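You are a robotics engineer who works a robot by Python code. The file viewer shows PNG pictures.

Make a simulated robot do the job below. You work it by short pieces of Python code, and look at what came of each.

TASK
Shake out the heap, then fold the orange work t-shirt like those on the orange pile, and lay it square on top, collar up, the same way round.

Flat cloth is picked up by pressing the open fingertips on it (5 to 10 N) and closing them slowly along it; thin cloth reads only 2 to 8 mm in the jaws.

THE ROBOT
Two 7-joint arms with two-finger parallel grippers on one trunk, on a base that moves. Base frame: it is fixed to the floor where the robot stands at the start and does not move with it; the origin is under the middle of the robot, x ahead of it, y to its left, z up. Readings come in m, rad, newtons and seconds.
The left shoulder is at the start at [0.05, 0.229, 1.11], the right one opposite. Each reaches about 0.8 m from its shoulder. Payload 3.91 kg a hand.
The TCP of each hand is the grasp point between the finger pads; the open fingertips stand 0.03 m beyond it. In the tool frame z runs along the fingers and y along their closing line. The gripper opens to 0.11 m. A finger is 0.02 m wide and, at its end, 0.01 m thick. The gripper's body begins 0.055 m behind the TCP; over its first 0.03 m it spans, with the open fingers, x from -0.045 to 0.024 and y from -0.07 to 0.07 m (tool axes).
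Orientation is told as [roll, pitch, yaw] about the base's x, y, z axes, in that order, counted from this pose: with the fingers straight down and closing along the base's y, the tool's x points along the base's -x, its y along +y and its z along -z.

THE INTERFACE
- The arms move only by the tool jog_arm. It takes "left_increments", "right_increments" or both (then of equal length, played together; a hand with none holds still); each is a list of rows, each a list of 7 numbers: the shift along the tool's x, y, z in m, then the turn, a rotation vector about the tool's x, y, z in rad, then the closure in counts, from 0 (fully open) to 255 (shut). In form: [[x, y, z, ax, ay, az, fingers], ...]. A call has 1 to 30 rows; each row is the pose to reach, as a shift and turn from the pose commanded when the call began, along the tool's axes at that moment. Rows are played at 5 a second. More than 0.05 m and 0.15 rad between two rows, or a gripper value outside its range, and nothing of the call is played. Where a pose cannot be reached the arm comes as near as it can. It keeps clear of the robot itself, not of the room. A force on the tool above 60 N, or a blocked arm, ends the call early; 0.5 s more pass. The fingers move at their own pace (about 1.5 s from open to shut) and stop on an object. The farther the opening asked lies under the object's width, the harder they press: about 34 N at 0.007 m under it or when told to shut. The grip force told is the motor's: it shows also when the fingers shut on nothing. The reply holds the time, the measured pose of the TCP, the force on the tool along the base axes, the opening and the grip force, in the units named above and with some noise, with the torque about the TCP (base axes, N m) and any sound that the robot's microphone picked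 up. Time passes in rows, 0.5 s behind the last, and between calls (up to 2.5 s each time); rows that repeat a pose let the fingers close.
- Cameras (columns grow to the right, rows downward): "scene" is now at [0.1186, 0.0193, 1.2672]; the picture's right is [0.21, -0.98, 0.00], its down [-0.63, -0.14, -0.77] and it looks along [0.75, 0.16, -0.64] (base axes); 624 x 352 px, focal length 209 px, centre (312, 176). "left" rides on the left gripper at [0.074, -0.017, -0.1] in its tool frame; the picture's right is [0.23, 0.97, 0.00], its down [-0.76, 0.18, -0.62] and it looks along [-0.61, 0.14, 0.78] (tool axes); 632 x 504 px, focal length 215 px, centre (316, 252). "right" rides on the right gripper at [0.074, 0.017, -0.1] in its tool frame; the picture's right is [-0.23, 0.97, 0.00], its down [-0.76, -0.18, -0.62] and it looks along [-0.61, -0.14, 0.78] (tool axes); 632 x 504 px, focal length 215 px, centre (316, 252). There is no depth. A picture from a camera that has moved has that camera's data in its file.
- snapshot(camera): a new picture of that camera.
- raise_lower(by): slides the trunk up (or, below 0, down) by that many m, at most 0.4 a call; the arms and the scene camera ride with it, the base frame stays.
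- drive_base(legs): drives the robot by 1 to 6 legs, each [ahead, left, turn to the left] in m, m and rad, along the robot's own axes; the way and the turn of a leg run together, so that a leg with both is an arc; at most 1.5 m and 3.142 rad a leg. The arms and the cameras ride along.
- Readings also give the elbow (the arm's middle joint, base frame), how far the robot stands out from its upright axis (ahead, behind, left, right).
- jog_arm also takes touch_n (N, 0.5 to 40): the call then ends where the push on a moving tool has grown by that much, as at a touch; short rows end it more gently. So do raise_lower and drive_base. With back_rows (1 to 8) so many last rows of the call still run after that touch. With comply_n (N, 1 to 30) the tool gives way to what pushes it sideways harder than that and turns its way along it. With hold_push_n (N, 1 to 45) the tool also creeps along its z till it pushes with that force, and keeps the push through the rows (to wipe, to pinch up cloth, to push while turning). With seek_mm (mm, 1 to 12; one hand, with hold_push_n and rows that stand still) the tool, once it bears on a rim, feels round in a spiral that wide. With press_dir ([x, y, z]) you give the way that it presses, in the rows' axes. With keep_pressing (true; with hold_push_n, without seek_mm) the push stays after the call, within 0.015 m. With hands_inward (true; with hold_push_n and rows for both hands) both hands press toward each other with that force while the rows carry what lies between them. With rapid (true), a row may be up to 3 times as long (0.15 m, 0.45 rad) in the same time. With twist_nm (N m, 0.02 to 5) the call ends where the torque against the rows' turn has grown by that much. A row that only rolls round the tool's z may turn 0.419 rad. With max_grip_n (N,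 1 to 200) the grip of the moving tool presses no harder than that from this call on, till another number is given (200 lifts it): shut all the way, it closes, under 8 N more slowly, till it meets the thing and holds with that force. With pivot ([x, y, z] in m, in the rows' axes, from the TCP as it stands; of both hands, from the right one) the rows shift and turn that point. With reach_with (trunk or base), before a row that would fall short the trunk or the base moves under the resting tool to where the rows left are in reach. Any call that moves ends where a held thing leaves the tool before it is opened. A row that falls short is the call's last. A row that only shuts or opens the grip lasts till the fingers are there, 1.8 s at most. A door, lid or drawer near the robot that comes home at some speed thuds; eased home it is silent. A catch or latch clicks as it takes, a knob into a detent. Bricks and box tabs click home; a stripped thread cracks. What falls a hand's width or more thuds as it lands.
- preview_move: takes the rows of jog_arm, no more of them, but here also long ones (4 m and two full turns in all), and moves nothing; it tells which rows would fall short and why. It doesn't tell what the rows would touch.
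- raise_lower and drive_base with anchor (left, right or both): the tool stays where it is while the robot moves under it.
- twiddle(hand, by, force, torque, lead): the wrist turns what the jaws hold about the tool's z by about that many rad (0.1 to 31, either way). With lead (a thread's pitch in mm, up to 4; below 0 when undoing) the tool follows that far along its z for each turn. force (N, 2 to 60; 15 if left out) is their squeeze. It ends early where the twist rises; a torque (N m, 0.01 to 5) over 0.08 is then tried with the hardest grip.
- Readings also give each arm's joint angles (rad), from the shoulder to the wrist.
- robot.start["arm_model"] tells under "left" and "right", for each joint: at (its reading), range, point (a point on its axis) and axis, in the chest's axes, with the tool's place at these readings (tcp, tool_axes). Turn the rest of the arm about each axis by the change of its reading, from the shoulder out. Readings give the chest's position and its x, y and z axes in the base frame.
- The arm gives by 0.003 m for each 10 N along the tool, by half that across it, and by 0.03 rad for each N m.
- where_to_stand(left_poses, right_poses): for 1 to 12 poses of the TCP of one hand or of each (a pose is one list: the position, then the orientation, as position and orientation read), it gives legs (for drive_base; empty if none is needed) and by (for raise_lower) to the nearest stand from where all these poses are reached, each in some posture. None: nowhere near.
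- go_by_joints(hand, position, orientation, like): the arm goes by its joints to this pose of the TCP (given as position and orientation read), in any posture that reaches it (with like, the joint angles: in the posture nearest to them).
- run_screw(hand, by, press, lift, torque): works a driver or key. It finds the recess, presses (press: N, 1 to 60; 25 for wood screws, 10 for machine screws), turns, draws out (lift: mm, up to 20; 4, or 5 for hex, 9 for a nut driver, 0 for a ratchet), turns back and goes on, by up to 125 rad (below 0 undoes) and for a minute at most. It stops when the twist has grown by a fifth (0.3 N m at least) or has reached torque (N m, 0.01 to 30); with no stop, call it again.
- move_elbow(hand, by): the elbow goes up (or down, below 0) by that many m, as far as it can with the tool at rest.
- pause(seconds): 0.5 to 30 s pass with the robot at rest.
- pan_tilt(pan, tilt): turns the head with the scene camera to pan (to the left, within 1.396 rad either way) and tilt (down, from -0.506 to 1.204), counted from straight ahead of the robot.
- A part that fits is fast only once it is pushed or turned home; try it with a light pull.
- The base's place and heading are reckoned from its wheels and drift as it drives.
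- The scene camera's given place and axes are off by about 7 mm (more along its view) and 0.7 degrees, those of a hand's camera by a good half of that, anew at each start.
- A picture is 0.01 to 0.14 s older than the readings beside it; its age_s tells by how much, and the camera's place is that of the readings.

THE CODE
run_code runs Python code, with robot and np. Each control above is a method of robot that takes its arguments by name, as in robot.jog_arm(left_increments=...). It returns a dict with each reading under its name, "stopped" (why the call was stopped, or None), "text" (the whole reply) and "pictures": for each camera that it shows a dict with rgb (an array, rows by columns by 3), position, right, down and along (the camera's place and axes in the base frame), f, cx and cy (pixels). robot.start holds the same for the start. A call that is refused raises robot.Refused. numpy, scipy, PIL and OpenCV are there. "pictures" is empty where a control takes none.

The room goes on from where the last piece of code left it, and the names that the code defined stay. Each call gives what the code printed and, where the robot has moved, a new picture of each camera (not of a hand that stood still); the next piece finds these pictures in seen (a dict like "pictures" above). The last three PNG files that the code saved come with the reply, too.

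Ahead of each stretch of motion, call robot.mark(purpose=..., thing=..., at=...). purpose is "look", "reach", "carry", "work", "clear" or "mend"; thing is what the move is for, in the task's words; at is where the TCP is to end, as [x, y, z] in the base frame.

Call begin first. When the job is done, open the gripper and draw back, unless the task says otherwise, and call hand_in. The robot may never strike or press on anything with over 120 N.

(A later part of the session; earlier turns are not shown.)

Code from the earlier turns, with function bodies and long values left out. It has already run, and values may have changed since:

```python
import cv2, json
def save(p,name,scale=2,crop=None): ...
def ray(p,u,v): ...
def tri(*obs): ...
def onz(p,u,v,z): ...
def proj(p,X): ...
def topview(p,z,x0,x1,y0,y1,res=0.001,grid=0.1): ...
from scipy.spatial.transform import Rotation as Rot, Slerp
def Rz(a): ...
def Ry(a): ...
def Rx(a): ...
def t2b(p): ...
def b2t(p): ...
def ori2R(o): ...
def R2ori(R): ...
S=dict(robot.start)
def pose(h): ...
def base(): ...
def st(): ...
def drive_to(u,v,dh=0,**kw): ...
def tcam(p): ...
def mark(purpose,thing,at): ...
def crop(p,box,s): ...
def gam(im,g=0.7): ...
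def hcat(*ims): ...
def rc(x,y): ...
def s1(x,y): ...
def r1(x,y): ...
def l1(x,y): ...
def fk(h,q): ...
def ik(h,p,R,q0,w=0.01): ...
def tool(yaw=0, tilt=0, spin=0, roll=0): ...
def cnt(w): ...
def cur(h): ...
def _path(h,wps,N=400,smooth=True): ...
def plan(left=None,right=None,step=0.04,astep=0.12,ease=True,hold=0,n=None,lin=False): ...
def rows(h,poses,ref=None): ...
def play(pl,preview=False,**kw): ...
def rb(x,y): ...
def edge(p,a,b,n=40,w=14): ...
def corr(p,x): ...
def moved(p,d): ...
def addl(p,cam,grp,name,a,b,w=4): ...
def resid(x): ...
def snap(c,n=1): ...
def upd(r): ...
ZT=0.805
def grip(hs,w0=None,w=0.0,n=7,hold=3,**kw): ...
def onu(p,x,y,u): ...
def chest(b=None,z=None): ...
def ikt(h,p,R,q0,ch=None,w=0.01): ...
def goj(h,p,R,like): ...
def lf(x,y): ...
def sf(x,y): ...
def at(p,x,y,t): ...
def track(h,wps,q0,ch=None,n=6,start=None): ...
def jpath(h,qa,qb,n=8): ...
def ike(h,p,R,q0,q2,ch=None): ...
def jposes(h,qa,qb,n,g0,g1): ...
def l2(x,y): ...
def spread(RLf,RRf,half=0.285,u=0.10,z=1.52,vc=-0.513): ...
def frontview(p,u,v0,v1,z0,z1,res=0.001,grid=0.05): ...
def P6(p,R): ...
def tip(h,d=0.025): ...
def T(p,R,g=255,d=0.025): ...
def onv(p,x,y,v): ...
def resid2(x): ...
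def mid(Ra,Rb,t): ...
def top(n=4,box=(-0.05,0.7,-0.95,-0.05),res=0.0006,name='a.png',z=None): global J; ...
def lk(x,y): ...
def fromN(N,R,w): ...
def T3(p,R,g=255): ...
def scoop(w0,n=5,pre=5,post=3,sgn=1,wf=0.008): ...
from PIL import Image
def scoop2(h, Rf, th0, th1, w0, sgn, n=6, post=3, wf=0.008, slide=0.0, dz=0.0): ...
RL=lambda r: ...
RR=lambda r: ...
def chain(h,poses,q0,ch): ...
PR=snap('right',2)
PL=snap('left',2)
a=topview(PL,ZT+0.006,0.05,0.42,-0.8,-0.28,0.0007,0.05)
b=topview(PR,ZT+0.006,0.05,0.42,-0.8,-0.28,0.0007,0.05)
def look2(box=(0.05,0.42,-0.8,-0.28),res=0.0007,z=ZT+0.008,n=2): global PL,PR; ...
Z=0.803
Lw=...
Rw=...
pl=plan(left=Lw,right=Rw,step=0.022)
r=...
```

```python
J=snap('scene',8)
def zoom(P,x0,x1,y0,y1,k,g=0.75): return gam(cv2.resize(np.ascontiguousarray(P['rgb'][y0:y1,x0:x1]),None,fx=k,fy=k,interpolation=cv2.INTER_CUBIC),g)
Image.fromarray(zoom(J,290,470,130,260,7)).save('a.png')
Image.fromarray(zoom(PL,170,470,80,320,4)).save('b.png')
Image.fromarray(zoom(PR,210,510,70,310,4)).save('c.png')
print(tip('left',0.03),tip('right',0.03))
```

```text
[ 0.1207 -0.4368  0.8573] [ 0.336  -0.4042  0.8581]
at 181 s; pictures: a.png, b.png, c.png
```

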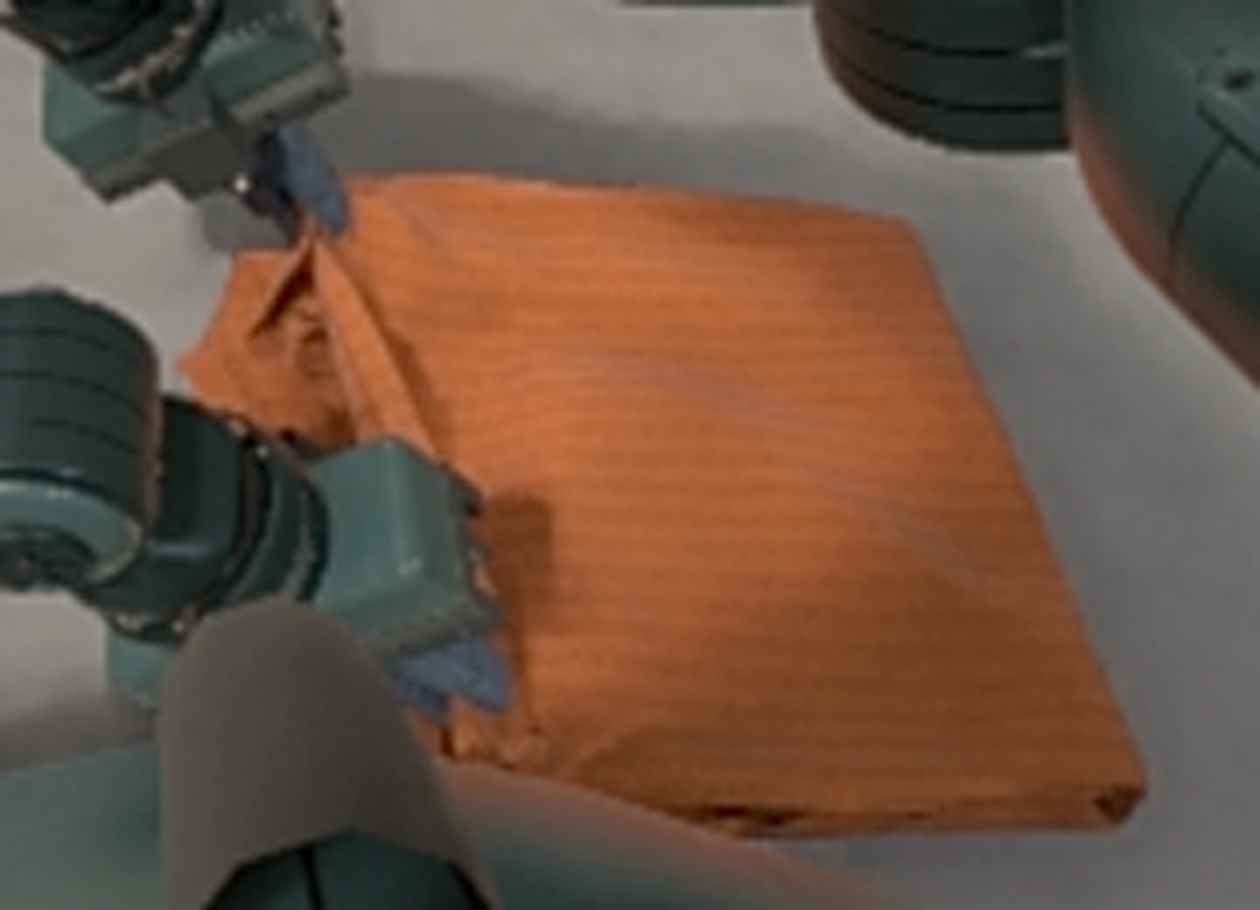

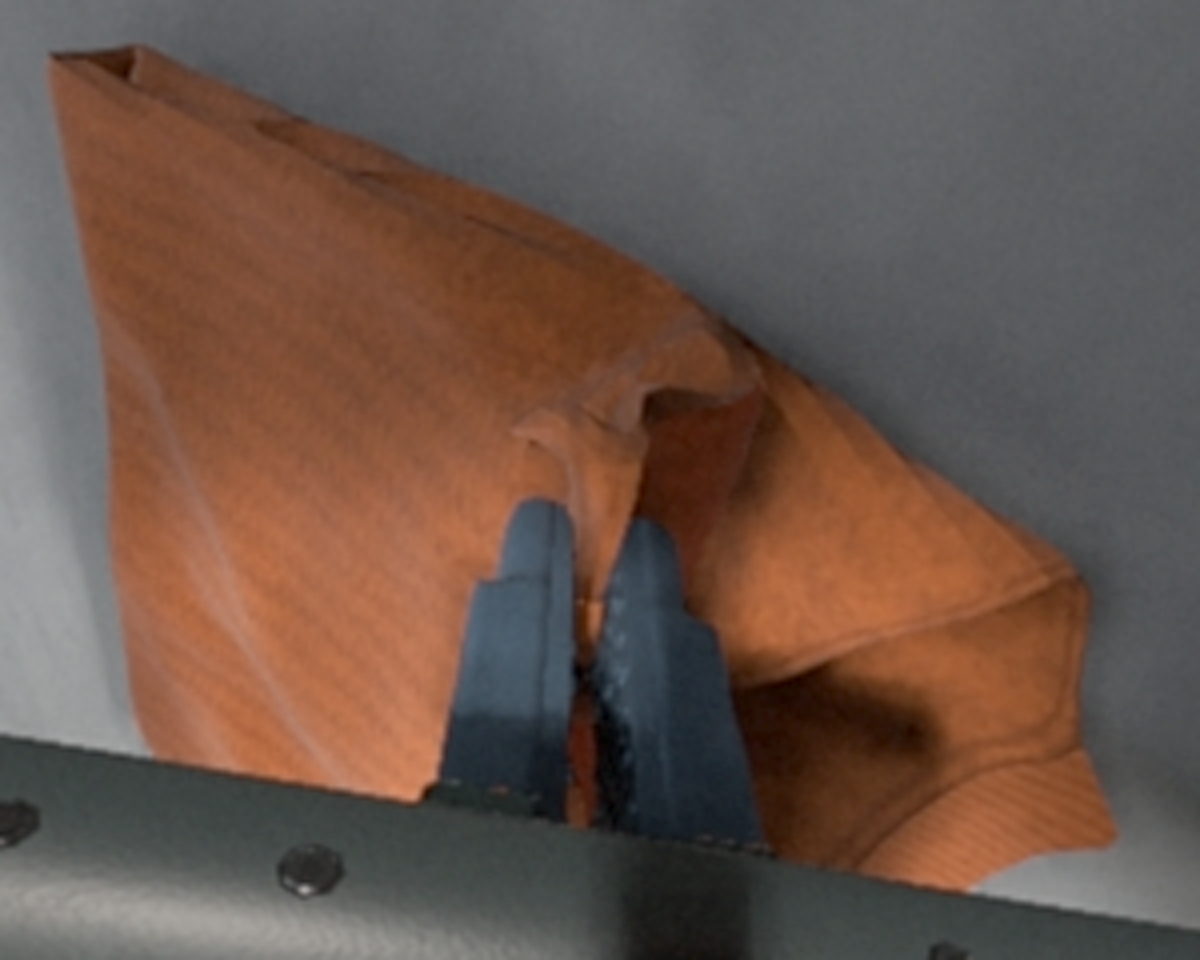

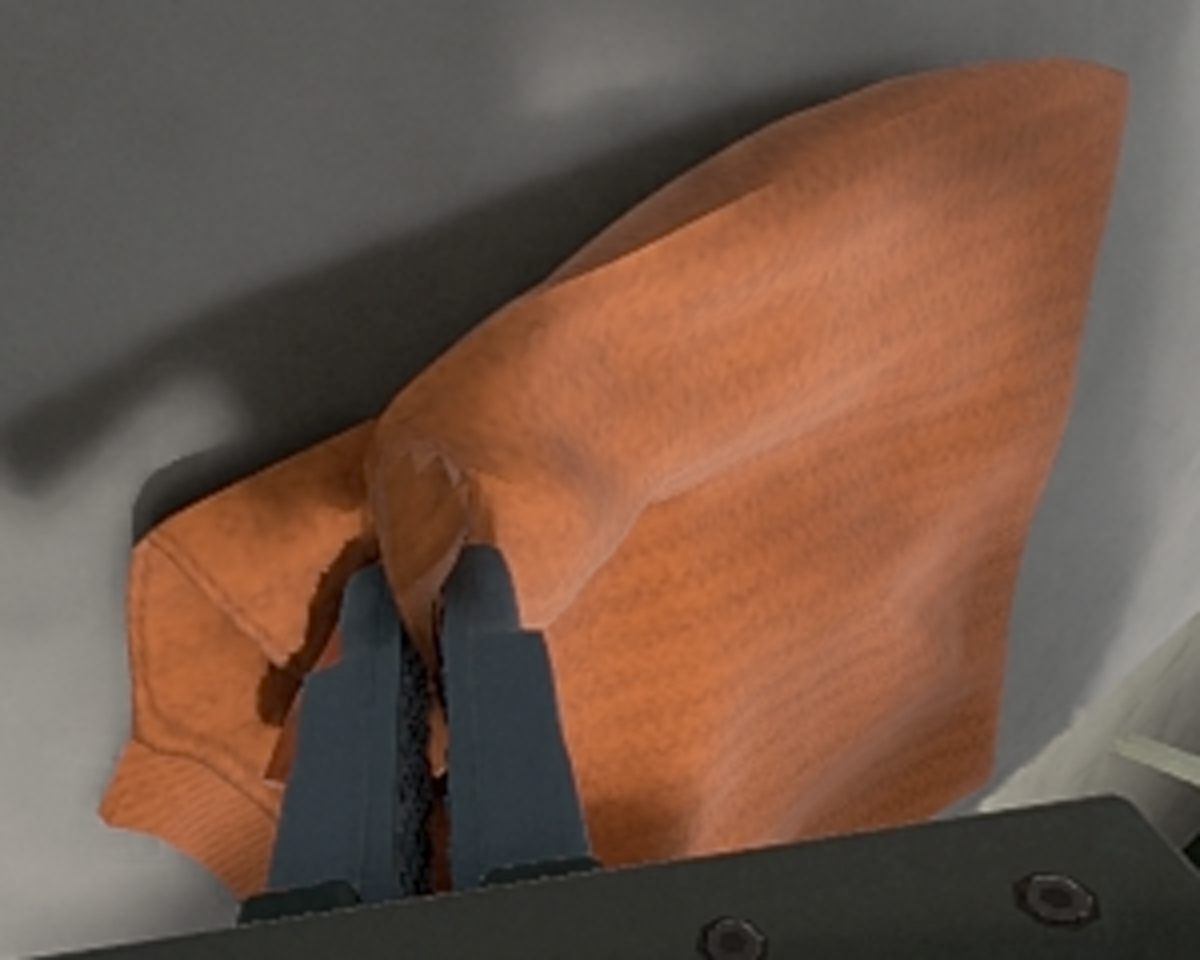

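```python
Lw=[T([0.119,-0.430,Z+0.036],RL(-0.78),d=0.03),T([0.118,-0.425,Z+0.027],RL(-0.85),d=0.03)]
Rw=[T([0.334,-0.399,Z+0.036],RR(-0.64),d=0.03),T([0.332,-0.396,Z+0.026],RR(-0.68),d=0.03)]
pl=plan(left=Lw,right=Rw,step=0.012,astep=0.06)
def ext(pl,h,ways,ns):
    # append straight pieces with given row counts
    for (p,R,g),n in zip(ways,ns):
        p0,R0_,g0=pl[h][-1]
        sl=Slerp([0,1],Rot.from_matrix(np.array([R0_,R])))
        for i in range(n):
            t=(i+1)/n;pl[h].append((p0+(p-p0)*t,sl(t).as_matrix(),g0+(g-g0)*t))
    return pl
n0=len(pl['left'])
ext(pl,'left',[T([0.118,-0.425,Z+0.028],RL(-0.85),cnt(0.013),d=0.03)]*2+[T([0.118,-0.378,Z+0.036],RL(-0.85),cnt(0.014),d=0.03),T([0.118,-0.36,Z+0.075],RL(-0.6),cnt(0.035),d=0.03)],[1,3,7,4])
ext(pl,'right',[T([0.332,-0.396,Z+0.027],RR(-0.68),cnt(0.012),d=0.03)]*2+[T([0.332,-0.355,Z+0.035],RR(-0.64),cnt(0.013),d=0.03),T([0.332,-0.345,Z+0.075],RR(-0.45),cnt(0.035),d=0.03)],[1,3,7,4])
r=play(pl,preview=True)
for h in ('left','right'):
    q,e1,e2,el=chain(h,pl[h][:n0+11],S[h+'_joint angles'],chest());print(h,q.round(2),round(e1,4),round(e2,3),el.round(2))
if 'every row' in r['text']:
    mark('work','orange work t-shirt: lay the hem on the shoulders',[0.225,-0.39,0.85])
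    r=play({h:v[:n0] for h,v in pl.items()});st()
    mark('clear','hem of the orange work t-shirt',[0.225,-0.337,0.904])
    r=play({h:v[n0:] for h,v in pl.items()});st()
    look2();top(4,box=(0.0,0.5,-0.85,-0.25),res=0.0007)
```

```text
20 rows: every row is in reach
left [ 0.94  0.68 -1.67  2.07  1.01 -0.55  1.41] 0.0 0.0 [0.08 0.08 1.05]
right [ 1.33 -0.38 -2.04  0.51 -1.74  1.7   0.94] 0.0 0.0 [ 0.14 -0.43  1.12]
["left joints allow a turn about the tool's z of: [6.283, -2.269]", "right joints allow a turn about the tool's z of: [1.92, -4.014]"]
t 182.3 stopped None base [-0.1777 -0.328  -0.013 ] chest z 1.1993 out [0.61, 0.3, 0.43, 0.3]
left [ 0.1177 -0.4023  0.8497] z [ 0.   -0.76 -0.65] y [ 0.    0.65 -0.76] F [0.2 0.2 0.6] open 0.0061 g 20.2 
    q [0.902, 0.527, -1.653, 1.981, 0.916, -0.583, 1.504] elb [0.09 0.04 1.03]
right [ 0.3327 -0.3773  0.8522] z [ 0.   -0.63 -0.78] y [-0.   -0.78  0.63] F [ 0.5 -0.4  0.4] open 0.005 g 4.3 
    q [1.363, -0.26, -2.107, 0.691, -1.703, 1.679, 1.009] elb [ 0.16 -0.46  1.13]
["left joints allow a turn about the tool's z of: [6.283, -2.094]", "right joints allow a turn about the tool's z of: [1.92, -4.014]"]
t 185.6 stopped None base [-0.1778 -0.328  -0.013 ] chest z 1.1984 out [0.61, 0.3, 0.46, 0.3]
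left [ 0.1179 -0.3433  0.9031] z [ 0.   -0.56 -0.83] y [ 0.    0.83 -0.56] F [ 0.1 -0.  -0.1] open 0.0346 g 0.1 
    q [1.126, 0.628, -1.641, 2.201, 1.056, -0.923, 1.618] elb [0.11 0.06 1.08]
right [ 0.3319 -0.3322  0.9051] z [-0.   -0.43 -0.9 ] y [ 0.   -0.9   0.43] F [ 0.2 -0.1 -0.3] open 0.0353 g 0.1 
    q [1.496, -0.185, -1.948, 0.876, -1.614, 1.637, 1.061] elb [ 0.17 -0.49  1.17]
at 186 s; pictures: scene, right, left, b.png, a.png
```

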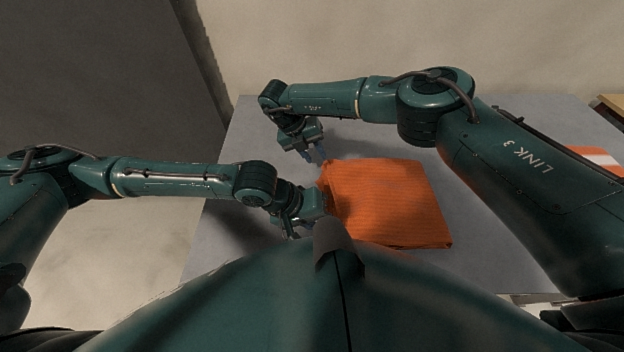

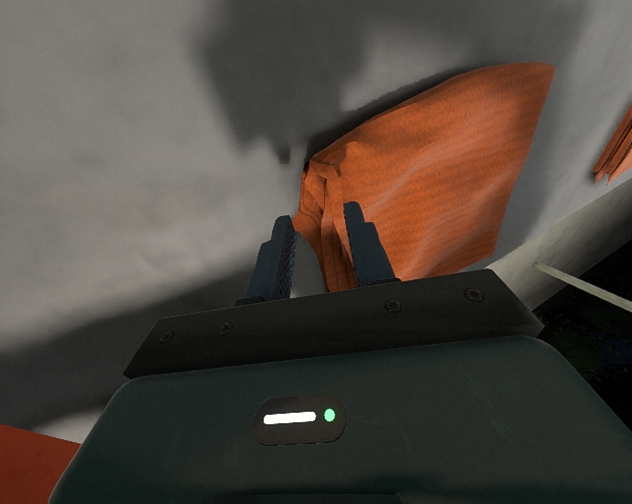

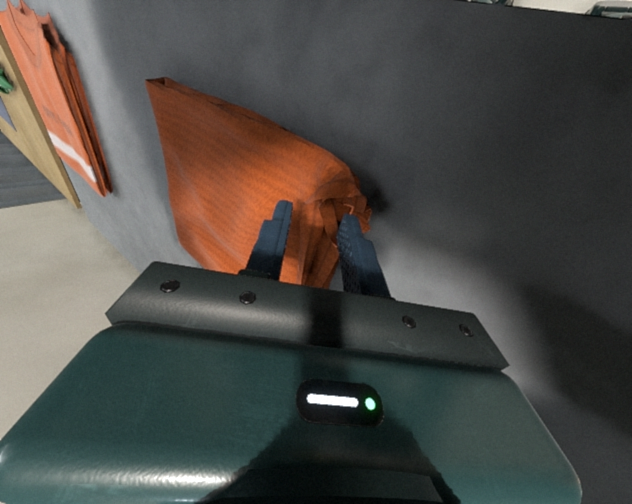

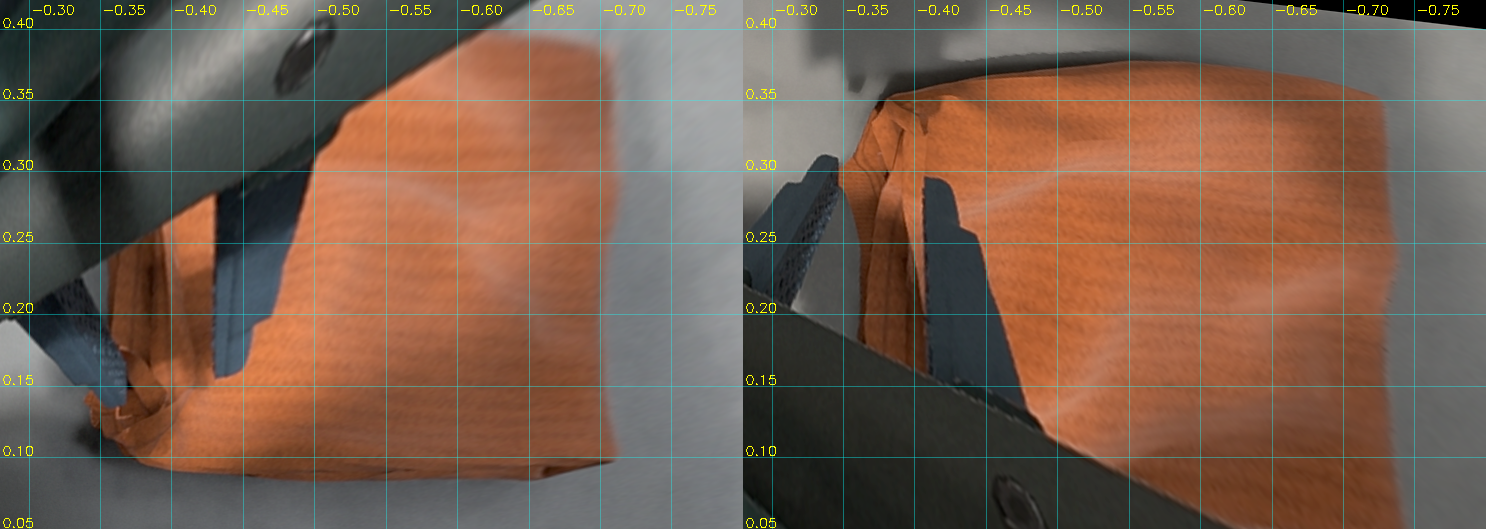

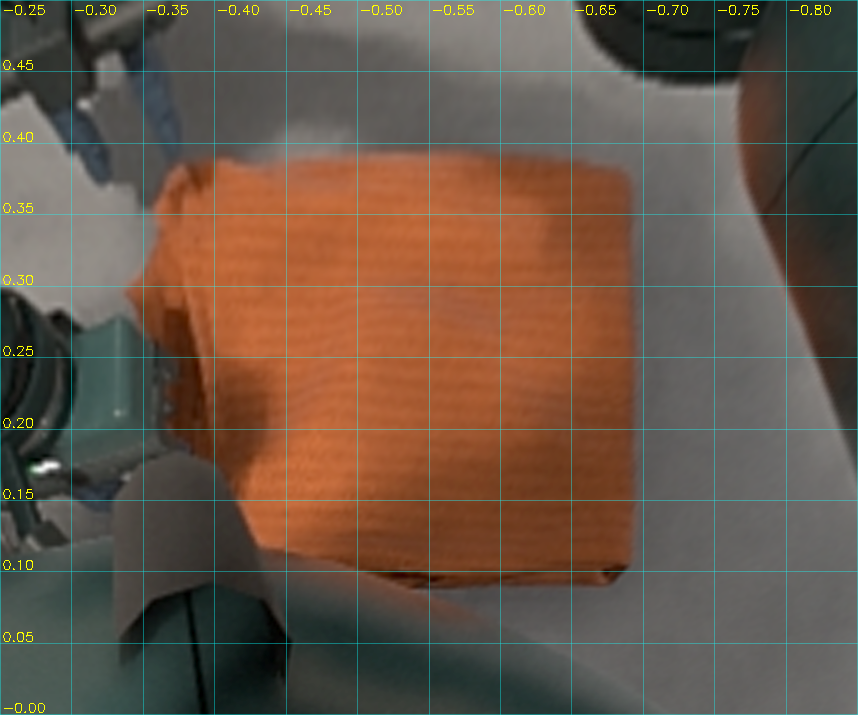

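```python
PR=snap('right',5); PL=snap('left',5); J=snap('scene',8)
Image.fromarray(zoom(J,290,470,130,260,7)).save('a.png')
Image.fromarray(zoom(PL,250,420,140,300,6,0.65)).save('b.png')
Image.fromarray(zoom(PR,260,430,120,300,6)).save('c.png')
PL_f,PR_f,J_f=PL,PR,J
```

```text
at 186 s; pictures: a.png, b.png, c.png
```

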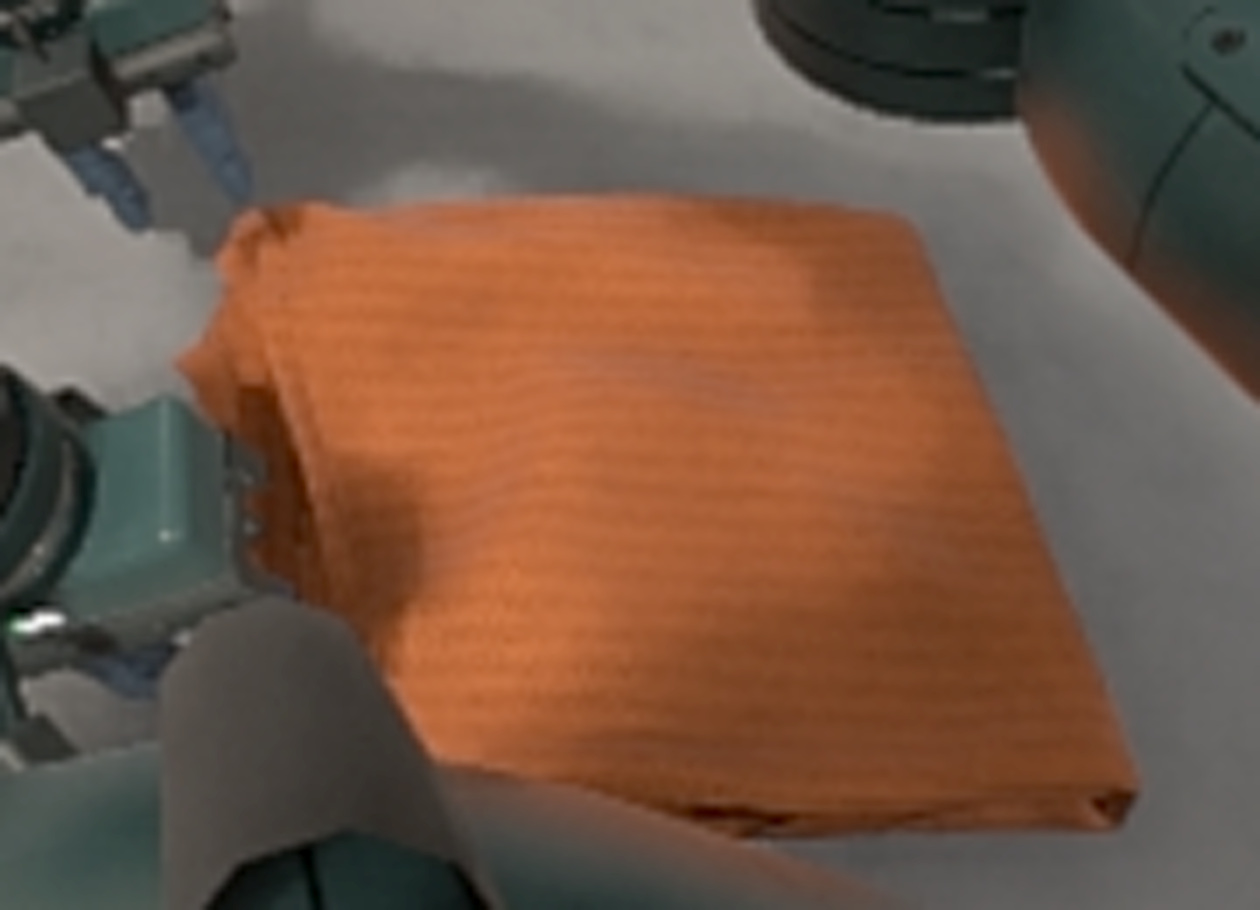

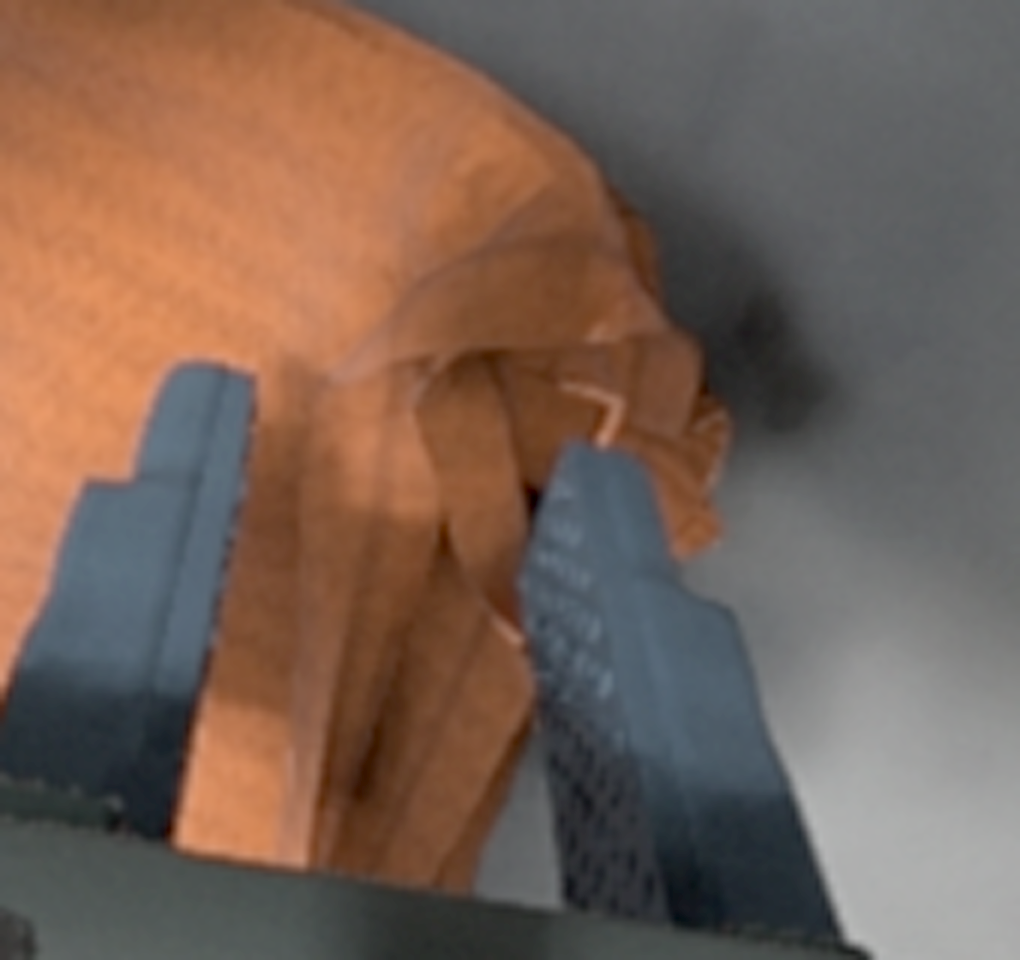

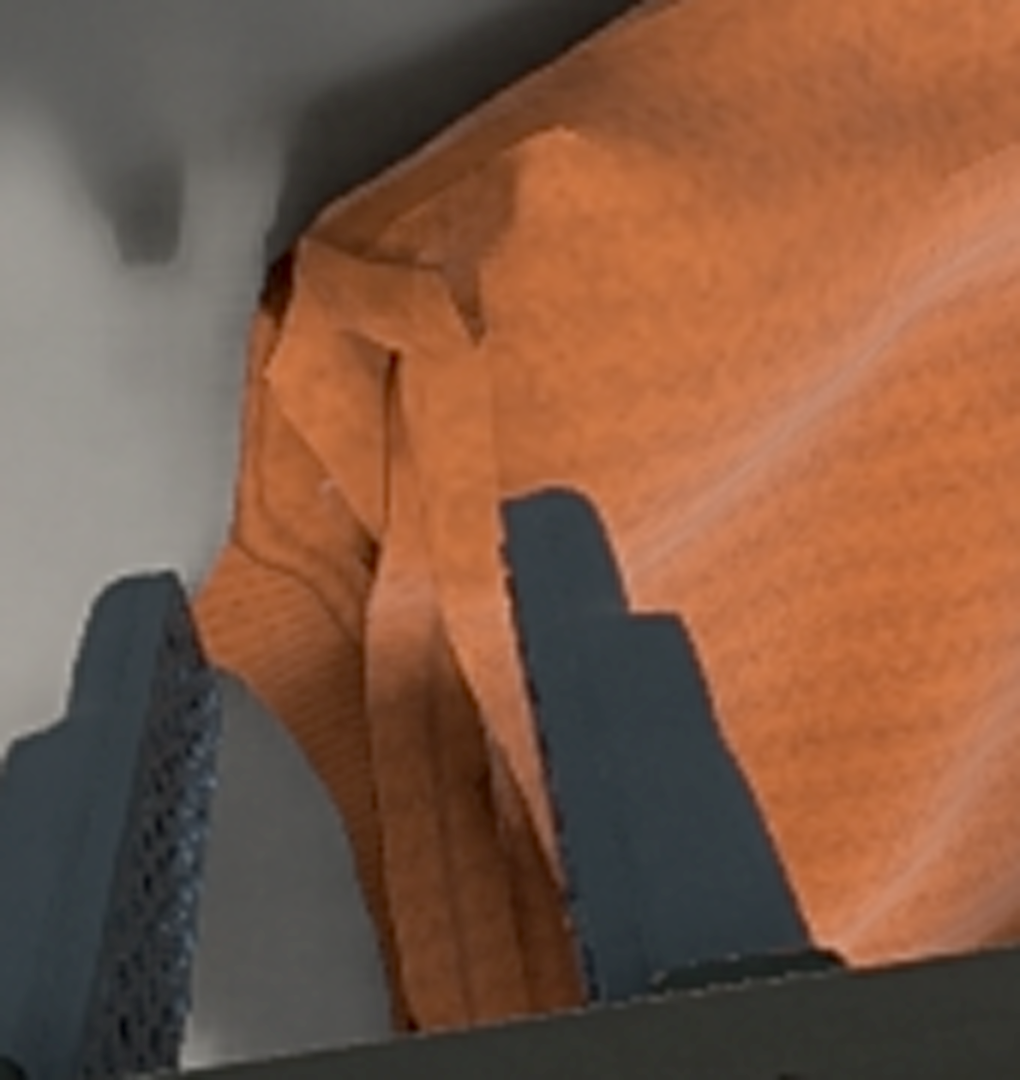

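```python
RS=lambda h,yaw,tilt,ro: tool(yaw,tilt,0,ro if h=='left' else -ro)   # outer finger lower by ro
def lerp_path(h,start,end,n=8):
    (p0,R0_),(p1,R1_)=start,end
    sl=Slerp([0,1],Rot.from_matrix(np.array([R0_,R1_])))
    return [(p0+(p1-p0)*t,sl(t).as_matrix(),0) for t in np.linspace(0,1,n)[1:]]
for cz,bu in ((1.198,-0.178),(1.12,-0.178)):
  ch=chest([bu,-0.328,-0.013],cz)
  for tilt in (0.1,0.3):
    for ro in (0.15,0.3):
        for h,u in (('left',0.137 if ro>0.2 else 0.114),('right',0.315 if ro>0.2 else 0.338)):
            p,R,_=T([u,-0.408,0.81],RS(h,-np.pi/2,tilt,ro),d=0.03)
            q,e1,e2,el=chain(h,lerp_path(h,cur(h),(p,R)),S[h+'_joint angles'],ch)
            print(cz,tilt,ro,h,q.round(2),round(e1,4),round(e2,3),el.round(2),'wrist',(p-0.19*R[:,2]).round(3))
pl=plan(left=[T([0.114,-0.408,0.86],RS('left',-np.pi/2,0.25,0.15),cnt(0.064),d=0.03),T([0.137,-0.408,0.812],RS('left',-np.pi/2,0.25,0.28),cnt(0.02),d=0.03)],
        right=[T([0.338,-0.408,0.86],RS('right',-np.pi/2,0.25,0.15),cnt(0.064),d=0.03),T([0.315,-0.408,0.812],RS('right',-np.pi/2,0.25,0.28),cnt(0.02),d=0.03)])
play(pl,preview=True);
```

```text
1.198 0.1 0.15 left [ 1.41 -0.01 -2.02  1.88  1.07 -1.18  0.51] 0.0 0.0 [ 0.18 -0.13  1.14] wrist [ 0.081 -0.386  1.026]
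1.198 0.1 0.15 right [ 1.38  0.14 -1.85  0.98 -1.52  1.38 -0.72] 0.0 0.0 [ 0.17 -0.58  1.13] wrist [ 0.371 -0.386  1.026]
1.198 0.1 0.3 left [ 1.43 -0.05 -2.07  1.88  0.93 -1.22  0.61] 0.0 0.0 [ 0.18 -0.14  1.15] wrist [ 0.072 -0.387  1.019]
1.198 0.1 0.3 right [ 1.34  0.11 -1.81  0.89 -1.45  1.5  -0.78] 0.0 0.0 [ 0.17 -0.58  1.12] wrist [ 0.38  -0.387  1.019]
1.198 0.3 0.15 left [ 1.39  0.12 -2.05  1.99  0.87 -1.01  0.58] 0.0 0.0 [ 0.18 -0.08  1.13] wrist [ 0.081 -0.344  1.018]
1.198 0.3 0.15 right [ 1.37 -0.01 -1.93  0.83 -1.56  1.5  -0.68] 0.0 0.0 [ 0.17 -0.54  1.13] wrist [ 0.371 -0.344  1.018]
1.198 0.3 0.3 left [ 1.4   0.09 -2.09  1.99  0.71 -1.09  0.71] 0.0 0.0 [ 0.18 -0.09  1.13] wrist [ 0.072 -0.346  1.011]
1.198 0.3 0.3 right [ 1.34 -0.04 -1.89  0.73 -1.5   1.61 -0.74] 0.0 0.0 [ 0.17 -0.53  1.12] wrist [ 0.38  -0.346  1.011]
1.12 0.1 0.15 left [ 1.53  0.03 -1.86  1.99  1.23 -1.31  0.49] 0.0 0.0 [ 0.18 -0.11  1.1 ] wrist [ 0.081 -0.386  1.026]
1.12 0.1 0.15 right [ 1.5   0.2  -1.77  1.12 -1.48  1.51 -0.66] 0.0 0.0 [ 0.17 -0.6   1.09] wrist [ 0.371 -0.386  1.026]
1.12 0.1 0.3 left [ 1.57 -0.01 -1.92  2.    1.1  -1.32  0.58] 0.0 0.0 [ 0.18 -0.12  1.11] wrist [ 0.072 -0.387  1.019]
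1.12 0.1 0.3 right [ 1.46  0.18 -1.73  1.05 -1.41  1.63 -0.7 ] 0.0 0.0 [ 0.17 -0.6   1.08] wrist [ 0.38  -0.387  1.019]
1.12 0.3 0.15 left [ 1.5   0.17 -1.88  2.11  1.06 -1.14  0.54] 0.0 0.0 [ 0.18 -0.07  1.09] wrist [ 0.081 -0.344  1.018]
1.12 0.3 0.15 right [ 1.51  0.06 -1.85  1.   -1.52  1.63 -0.63] 0.0 0.0 [ 0.18 -0.56  1.1 ] wrist [ 0.371 -0.344  1.018]
1.12 0.3 0.3 left [ 1.54  0.13 -1.94  2.12  0.91 -1.18  0.67] 0.0 0.0 [ 0.18 -0.08  1.1 ] wrist [ 0.072 -0.346  1.011]
1.12 0.3 0.3 right [ 1.47  0.04 -1.81  0.93 -1.46  1.73 -0.66] 0.0 0.0 [ 0.18 -0.56  1.08] wrist [ 0.38  -0.346  1.011]
17 rows: every row is in reach
at 186 s; pictures: scene
```

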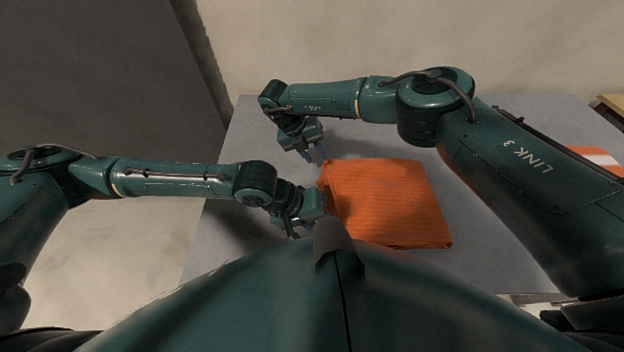

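```python
def pair(c,psi,tilt,ro,sep=0.178,g=255,d=0.03):
    # psi=0: as picked (right hand far); psi=-pi/2: facing the pile
    e=Rz(psi)@np.array([1.,0,0])
    return (T(np.array(c)-e*sep/2,RS('left',-np.pi/2+psi,tilt,ro),g,d),T(np.array(c)+e*sep/2,RS('right',-np.pi/2+psi,tilt,ro),g,d))
def sim(ws,q0s,ch,n=5,show=True):
    out={}
    for k,h in enumerate(('left','right')):
        q=np.array(q0s[h])
        for i in range(1,len(ws)):
            a,b=ws[i-1][k],ws[i][k]
            q,e1,e2,el=chain(h,lerp_path(h,a[:2],b[:2],n),q,ch)
            if show: print(h,i,q.round(2),round(e1,4),round(e2,3),'elb',el.round(2),'wr',(b[0]-0.19*b[1][:,2]).round(2))
        out[h]=q
    return out
ch=chest([-0.178,-0.328,-0.013],1.198)
w0=pair([0.226,-0.408,0.81],0,0.25,0.28)
q0=sim([(cur('left'),cur('right')),w0],{h:S[h+'_joint angles'] for h in('left','right')},ch,8)
ws=[w0,pair([0.228,-0.41,0.90],0,0.05,0.2),pair([0.25,-0.39,1.03],-0.15,-0.35,0.15),pair([0.31,-0.36,1.12],-0.65,-0.7,0.1),pair([0.42,-0.34,1.165],-np.pi/2,-1.05,0.08)]
q1=sim(ws,q0,ch)
print('pile')
for cz in (1.198,):
  ch=chest([-0.36,-1.145,0],cz)
  ws2=[pair([0.24,-1.145,1.165],-np.pi/2,-1.05,0.08),pair([0.41,-1.145,1.14],-np.pi/2,-1.05,0.08),pair([0.27,-1.145,1.02],-np.pi/2,-1.15,0.08),pair([0.135,-1.145,0.875],-np.pi/2,-1.2,0.08),pair([0.07,-1.145,0.885],-np.pi/2,-1.2,0.08,sep=0.26)]
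  sim(ws2,q1,ch)
```

```text
left 1 [ 1.41  0.06 -2.08  1.96  0.8  -1.11  0.66] 0.0 0.0 elb [ 0.18 -0.1   1.14] wr [ 0.08 -0.36  1.01]
right 1 [ 1.35  0.01 -1.87  0.82 -1.49  1.57 -0.72] 0.0 0.0 elb [ 0.17 -0.55  1.12] wr [ 0.38 -0.36  1.01]
left 1 [ 1.61 -0.01 -1.87  1.93  1.29 -1.31  0.45] 0.0 0.0 elb [ 0.18 -0.13  1.2 ] wr [ 0.1  -0.4   1.12]
left 2 [ 1.86 -0.1  -1.68  1.74  1.71 -1.75  0.06] 0.0 0.0 elb [ 0.17 -0.15  1.28] wr [ 0.12 -0.45  1.23]
left 3 [ 2.06  0.04 -1.72  1.79  1.58 -1.9  -0.61] 0.0 0.0 elb [ 0.15 -0.11  1.34] wr [ 0.14 -0.41  1.29]
left 4 [ 2.1   0.54 -1.95  1.9   0.88 -1.1  -1.53] 0.0 0.0 elb [0.12 0.04 1.33] wr [ 0.23 -0.23  1.27]
right 1 [ 1.51  0.27 -1.75  1.22 -1.43  1.53 -0.64] 0.0 0.0 elb [ 0.17 -0.63  1.18] wr [ 0.36 -0.4   1.12]
right 2 [ 1.61  0.51 -1.51  1.37 -1.24  1.44 -0.6 ] 0.0 0.0 elb [ 0.15 -0.69  1.21] wr [ 0.36 -0.48  1.23]
right 3 [ 1.66  0.73 -1.41  1.6  -1.35  1.09 -0.1 ] 0.0 0.0 elb [ 0.11 -0.75  1.22] wr [ 0.31 -0.54  1.29]
right 4 [ 1.69  0.62 -1.46  1.91 -2.41  1.32  1.3 ] 0.0 0.0 elb [ 0.13 -0.73  1.23] wr [ 0.23 -0.45  1.27]
pile
left 1 [ 1.86  0.26 -1.96  1.06  1.07 -0.71 -1.99] 0.0 0.0 elb [-0.02 -0.85  1.28] wr [ 0.22 -1.04  1.25]
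left 2 [ 1.68  0.52 -1.99  1.81  0.3  -1.08 -1.31] 0.0 0.0 elb [-0.03 -0.78  1.22] wr [ 0.07 -1.04  1.11]
left 3 [ 1.31  0.49 -2.18  2.   -0.22 -1.46 -1.02] 0.0 0.0 elb [-0.04 -0.79  1.11] wr [-0.07 -1.04  0.95]
left 4 [ 1.3   0.62 -2.29  2.23 -0.36 -1.61 -1.01] 0.0 0.0 elb [-0.06 -0.75  1.11] wr [-0.13 -1.    0.96]
right 1 [ 1.62  0.29 -1.48  1.06 -2.34  0.91  0.96] 0.0 0.0 elb [-0.01 -1.44  1.22] wr [ 0.22 -1.25  1.25]
right 2 [ 1.69  0.52 -2.    1.81 -2.84  1.08  1.83] 0.0001 0.001 elb [-0.03 -1.51  1.22] wr [ 0.07 -1.25  1.11]
right 3 [ 1.69  0.06 -2.55  1.98 -2.84  1.5   2.57] 0.0136 0.144 elb [-0.   -1.38  1.22] wr [-0.07 -1.25  0.95]
right 4 [ 1.67  0.12 -2.55  2.23 -2.84  1.73  2.61] 0.022 0.196 elb [-0.   -1.4   1.21] wr [-0.13 -1.29  0.96]
at 186 s; pictures: none, as the robot has not moved
```

```python
from scipy.optimize import least_squares
def fam(h,p,R,ch,q3,q0):
    c,Rc=ch;pl_=Rc.T@(p-c);Rl=Rc.T@R
    def f(x):
        q=np.array([x[0],x[1],q3,*x[2:]]);pp,RR_,_=fk(h,q)
        return np.concatenate([pp-pl_,0.3*Rot.from_matrix(Rl.T@RR_).as_rotvec()])
    x0=np.array([q0[0],q0[1],*q0[3:]])
    s=least_squares(f,x0)
    q=np.array([s.x[0],s.x[1],q3,*s.x[2:]]);return q,np.linalg.norm(s.fun),Rc@fk(h,q)[2][3]+c
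for ub,vb,cz,tilt in ((-0.38,-1.145,1.198,-1.1),(-0.38,-1.145,1.08,-1.1),(-0.38,-1.145,1.08,-0.9),(-0.45,-1.145,1.08,-1.1),(-0.38,-1.05,1.12,-1.1)):
    ch=chest([ub,vb,0],cz);w=pair([0.135,-1.145,0.875],-np.pi/2,tilt,0.08)
    print(ub,vb,cz,tilt)
    q=np.array([1.3,0.6,-1.5,1.9,-2.7,1.3,1.6])
    for q3 in (-0.8,-1.2,-1.6,-2.0):
        q,e,el=fam('right',w[1][0],w[1][1],ch,q3,q);print('   ',q.round(2),round(e,4),el.round(2))
```

```text
-0.38 -1.145 1.198 -1.1
    [ 0.23  0.39 -0.8   1.97 -3.52  1.07  0.97] 0.0 [-0.25 -1.48  0.92]
    [ 0.56  0.58 -1.2   1.97 -3.45  1.19  1.34] 0.0 [-0.18 -1.53  0.97]
    [ 0.9   0.63 -1.6   1.97 -3.37  1.27  1.64] 0.0 [-0.12 -1.54  1.03]
    [ 1.25  0.56 -2.    1.97 -3.26  1.33  1.95] 0.0 [-0.07 -1.52  1.1 ]
-0.38 -1.145 1.08 -1.1
    [ 0.47  0.4  -0.8   2.19 -3.29  1.43  0.87] 0.0 [-0.19 -1.48  0.83]
    [ 0.85  0.61 -1.2   2.19 -3.15  1.46  1.27] 0.0 [-0.13 -1.54  0.91]
    [ 1.23  0.67 -1.6   2.19 -3.04  1.44  1.59] 0.0 [-0.09 -1.55  0.99]
    [ 1.6   0.6  -2.    2.19 -2.93  1.39  1.91] 0.0 [-0.06 -1.53  1.08]
-0.38 -1.145 1.08 -0.9
    [ 0.63  0.4  -0.8   2.15 -3.02  1.61  0.88] 0.0 [-0.15 -1.48  0.85]
    [ 0.99  0.61 -1.2   2.15 -2.82  1.53  1.26] 0.0 [-0.1  -1.54  0.94]
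    [ 1.37  0.66 -1.6   2.15 -2.69  1.41  1.56] 0.0 [-0.08 -1.55  1.03]
    [ 1.74  0.59 -2.    2.15 -2.6   1.25  1.84] 0.0 [-0.06 -1.53  1.12]
-0.45 -1.145 1.08 -1.1
    [ 0.63  0.38 -0.8   1.95 -3.19  1.29  0.87] 0.0 [-0.22 -1.48  0.85]
    [ 0.95  0.57 -1.2   1.95 -3.06  1.29  1.24] 0.0 [-0.18 -1.53  0.93]
    [ 1.29  0.62 -1.6   1.95 -2.96  1.25  1.55] 0.0 [-0.15 -1.54  1.01]
    [ 1.64  0.55 -2.    1.95 -2.87  1.18  1.86] 0.0 [-0.13 -1.52  1.09]
-0.38 -1.05 1.12 -1.1
    [ 0.41  0.82 -0.8   2.22 -3.17  1.14  1.08] 0.0 [-0.23 -1.5   0.92]
    [ 0.75  0.96 -1.2   2.22 -3.17  1.14  1.37] 0.0 [-0.19 -1.52  0.98]
    [ 1.1   0.99 -1.6   2.22 -3.17  1.15  1.6 ] 0.0 [-0.16 -1.53  1.03]
    [ 1.45  0.94 -2.    2.22 -3.17  1.15  1.83] 0.0 [-0.14 -1.52  1.09]
at 186 s; pictures: none, as the robot has not moved
```

```python
for ub,vb,cz,tilt,ro in ((-0.38,-1.145,1.198,-1.0,0.3),(-0.38,-1.145,1.14,-1.0,0.3),(-0.38,-1.145,1.08,-1.0,0.3),(-0.38,-1.145,1.08,-1.15,0.3),(-0.44,-1.145,1.08,-1.15,0.3),(-0.40,-1.145,1.03,-1.15,0.3)):
    ch=chest([ub,vb,0],cz);w=pair([0.125,-1.145,0.875],-np.pi/2,tilt,ro)
    print(ub,vb,cz,tilt,ro)
    q=np.array([1.3,0.6,-1.5,1.9,-2.7,1.3,1.6])
    for q3 in (-1.6,-2.0,-2.3):
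        q,e,el=fam('right',w[1][0],w[1][1],ch,q3,q);print('   ',q.round(2),round(e,4),el.round(2))
print('lift with lower chest')
for cz in (1.198,1.1):
    ch=chest([-0.178,-0.328,-0.013],cz)
    ws=[w0,pair([0.228,-0.41,0.90],0,0.05,0.28),pair([0.26,-0.37,1.02],-0.3,-0.35,0.28),pair([0.34,-0.34,1.11],-0.85,-0.75,0.28),pair([0.45,-0.33,1.16],-np.pi/2,-1.1,0.28)]
    q1=sim(ws,q0,ch)
```

```text
-0.38 -1.145 1.198 -1.0 0.3
    [ 0.95  0.78 -1.6   2.03 -3.23  0.95  1.62] 0.0 [-0.14 -1.58  1.06]
    [ 1.29  0.72 -2.    2.03 -3.26  0.98  1.94] 0.0 [-0.1  -1.56  1.12]
    [ 1.53  0.59 -2.3   2.03 -3.27  1.01  2.22] 0.0 [-0.07 -1.53  1.17]
-0.38 -1.145 1.14 -1.0 0.3
    [ 1.1   0.82 -1.6   2.15 -3.06  1.03  1.57] 0.0 [-0.13 -1.59  1.04]
    [ 1.45  0.76 -2.    2.15 -3.09  1.02  1.88] 0.0 [-0.09 -1.57  1.1 ]
    [ 1.71  0.63 -2.3   2.15 -3.12  1.01  2.17] 0.0 [-0.07 -1.54  1.16]
-0.38 -1.145 1.08 -1.0 0.3
    [ 1.28  0.84 -1.6   2.24 -2.87  1.1   1.54] 0.0 [-0.12 -1.59  1.02]
    [ 1.64  0.78 -2.    2.24 -2.89  1.03  1.84] 0.0 [-0.1  -1.58  1.09]
    [ 1.91  0.65 -2.3   2.24 -2.94  0.98  2.12] 0.0 [-0.08 -1.55  1.15]
-0.38 -1.145 1.08 -1.15 0.3
    [ 1.17  0.84 -1.6   2.25 -3.15  1.11  1.59] 0.0 [-0.13 -1.59  0.99]
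    [ 1.54  0.78 -2.    2.25 -3.16  1.11  1.89] 0.0 [-0.1  -1.58  1.06]
    [ 1.8   0.65 -2.3   2.25 -3.17  1.12  2.16] 0.0 [-0.08 -1.55  1.13]
-0.44 -1.145 1.08 -1.15 0.3
    [ 1.24  0.78 -1.6   2.04 -3.07  0.96  1.57] 0.0 [-0.17 -1.58  1.  ]
    [ 1.58  0.72 -2.    2.04 -3.1   0.94  1.89] 0.0 [-0.15 -1.57  1.07]
    [ 1.83  0.6  -2.3   2.04 -3.14  0.94  2.18] 0.0 [-0.13 -1.54  1.13]
-0.4 -1.145 1.03 -1.15 0.3
    [ 1.36  0.84 -1.6   2.24 -2.95  1.1   1.56] 0.0 [-0.13 -1.59  0.98]
    [ 1.72  0.78 -2.    2.24 -2.97  1.05  1.85] 0.0 [-0.12 -1.58  1.06]
    [ 1.99  0.65 -2.3   2.24 -3.01  1.02  2.14] 0.0 [-0.11 -1.55  1.12]
lift with lower chest
left 1 [ 1.61 -0.04 -1.89  1.96  1.2  -1.35  0.53] 0.0 0.0 elb [ 0.18 -0.13  1.2 ] wr [ 0.08 -0.4   1.11]
left 2 [ 1.9   0.03 -1.75  1.98  1.55 -1.65  0.  ] 0.0 0.0 elb [ 0.17 -0.11  1.29] wr [ 0.1  -0.39  1.22]
left 3 [ 2.12  0.28 -1.85  2.06  1.29 -1.61 -0.78] 0.0 0.0 elb [ 0.14 -0.04  1.35] wr [ 0.13 -0.32  1.26]
left 4 [ 2.1   0.64 -2.05  1.85  0.78 -0.74 -1.57] 0.0 0.0 elb [0.11 0.07 1.32] wr [ 0.26 -0.18  1.26]
right 1 [ 1.49  0.23 -1.73  1.11 -1.38  1.59 -0.71] 0.0 0.0 elb [ 0.17 -0.61  1.17] wr [ 0.38 -0.4   1.11]
right 2 [ 1.57  0.46 -1.5   1.25 -1.18  1.47 -0.55] 0.0 0.0 elb [ 0.15 -0.68  1.2 ] wr [ 0.38 -0.48  1.22]
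right 3 [ 1.6   0.71 -1.4   1.54 -1.3   1.01 -0.07] 0.0 0.0 elb [ 0.11 -0.75  1.21] wr [ 0.33 -0.55  1.26]
right 4 [ 1.58  0.68 -1.39  1.83 -2.41  1.02  1.16] 0.0 0.0 elb [ 0.12 -0.74  1.2 ] wr [ 0.26 -0.48  1.26]
left 1 [ 1.78  0.01 -1.68  2.    1.44 -1.46  0.46] 0.0 0.0 elb [ 0.18 -0.12  1.16] wr [ 0.08 -0.4   1.11]
left 2 [ 2.02  0.07 -1.54  1.9   1.71 -1.81 -0.12] 0.0 0.0 elb [ 0.15 -0.1   1.24] wr [ 0.1  -0.39  1.22]
left 3 [ 2.17  0.33 -1.61  1.94  1.41 -1.78 -1.  ] 0.0 0.0 elb [ 0.12 -0.02  1.27] wr [ 0.13 -0.32  1.26]
left 4 [ 2.04  0.67 -1.69  1.74  1.07 -0.94 -1.97] 0.0 0.0 elb [0.11 0.07 1.21] wr [ 0.26 -0.18  1.26]
right 1 [ 1.64  0.25 -1.66  1.16 -1.29  1.75 -0.66] 0.0 0.0 elb [ 0.17 -0.62  1.12] wr [ 0.38 -0.4   1.11]
right 2 [ 1.73  0.42 -1.44  1.17 -1.1   1.63 -0.5 ] 0.0 0.0 elb [ 0.16 -0.67  1.15] wr [ 0.38 -0.48  1.22]
right 3 [ 1.77  0.65 -1.35  1.41 -1.21  1.18 -0.05] 0.0 0.0 elb [ 0.12 -0.73  1.16] wr [ 0.33 -0.55  1.26]
right 4 [ 1.87  0.64 -1.46  1.72 -2.13  1.04  1.07] 0.0 0.0 elb [ 0.12 -0.73  1.18] wr [ 0.26 -0.48  1.26]
at 186 s; pictures: none, as the robot has not moved
```

```python
TI=0.3;RO=0.17;W0=0.066
mark('reach','shoulder corners of the folded orange t-shirt',[0.226,-0.40,0.885])
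pl=plan(left=[T([0.114,-0.406,0.858],RS('left',-np.pi/2,TI,RO),cnt(W0),d=0.03)],
        right=[T([0.337,-0.406,0.858],RS('right',-np.pi/2,TI,RO),cnt(W0),d=0.03)],astep=0.135)
r=play(pl);st()
look2(box=(0.04,0.42,-0.55,-0.28),res=0.0005,n=4)
Image.fromarray(np.hstack([zoom(PL,190,450,100,320,3,0.65),zoom(PR,190,450,100,320,3)])).save('a.png')
```

```text
["left joints allow a turn about the tool's z of: [2.967, -3.316]", "right joints allow a turn about the tool's z of: [3.665, -2.269]"]
t 189.0 stopped None base [-0.1778 -0.328  -0.013 ] chest z 1.1989 out [0.6, 0.3, 0.33, 0.3]
left [ 0.1089 -0.3972  0.8864] z [ 0.17 -0.29 -0.94] y [0.99 0.05 0.16] F [ 0.2  0.  -0.1] open 0.0646 g 0.1 
    q [1.464, 0.15, -1.962, 2.08, 0.958, -1.093, 0.583] elb [ 0.18 -0.08  1.16]
right [ 0.3415 -0.3974  0.8859] z [-0.17 -0.29 -0.94] y [ 0.99 -0.05 -0.16] F [ 0.2 -0.2 -0.3] open 0.0662 g 0.0 
    q [1.456, 0.026, -1.881, 0.913, -1.522, 1.588, -0.654] elb [ 0.18 -0.55  1.16]
at 189 s; pictures: scene, right, left, b.png, a.png
```

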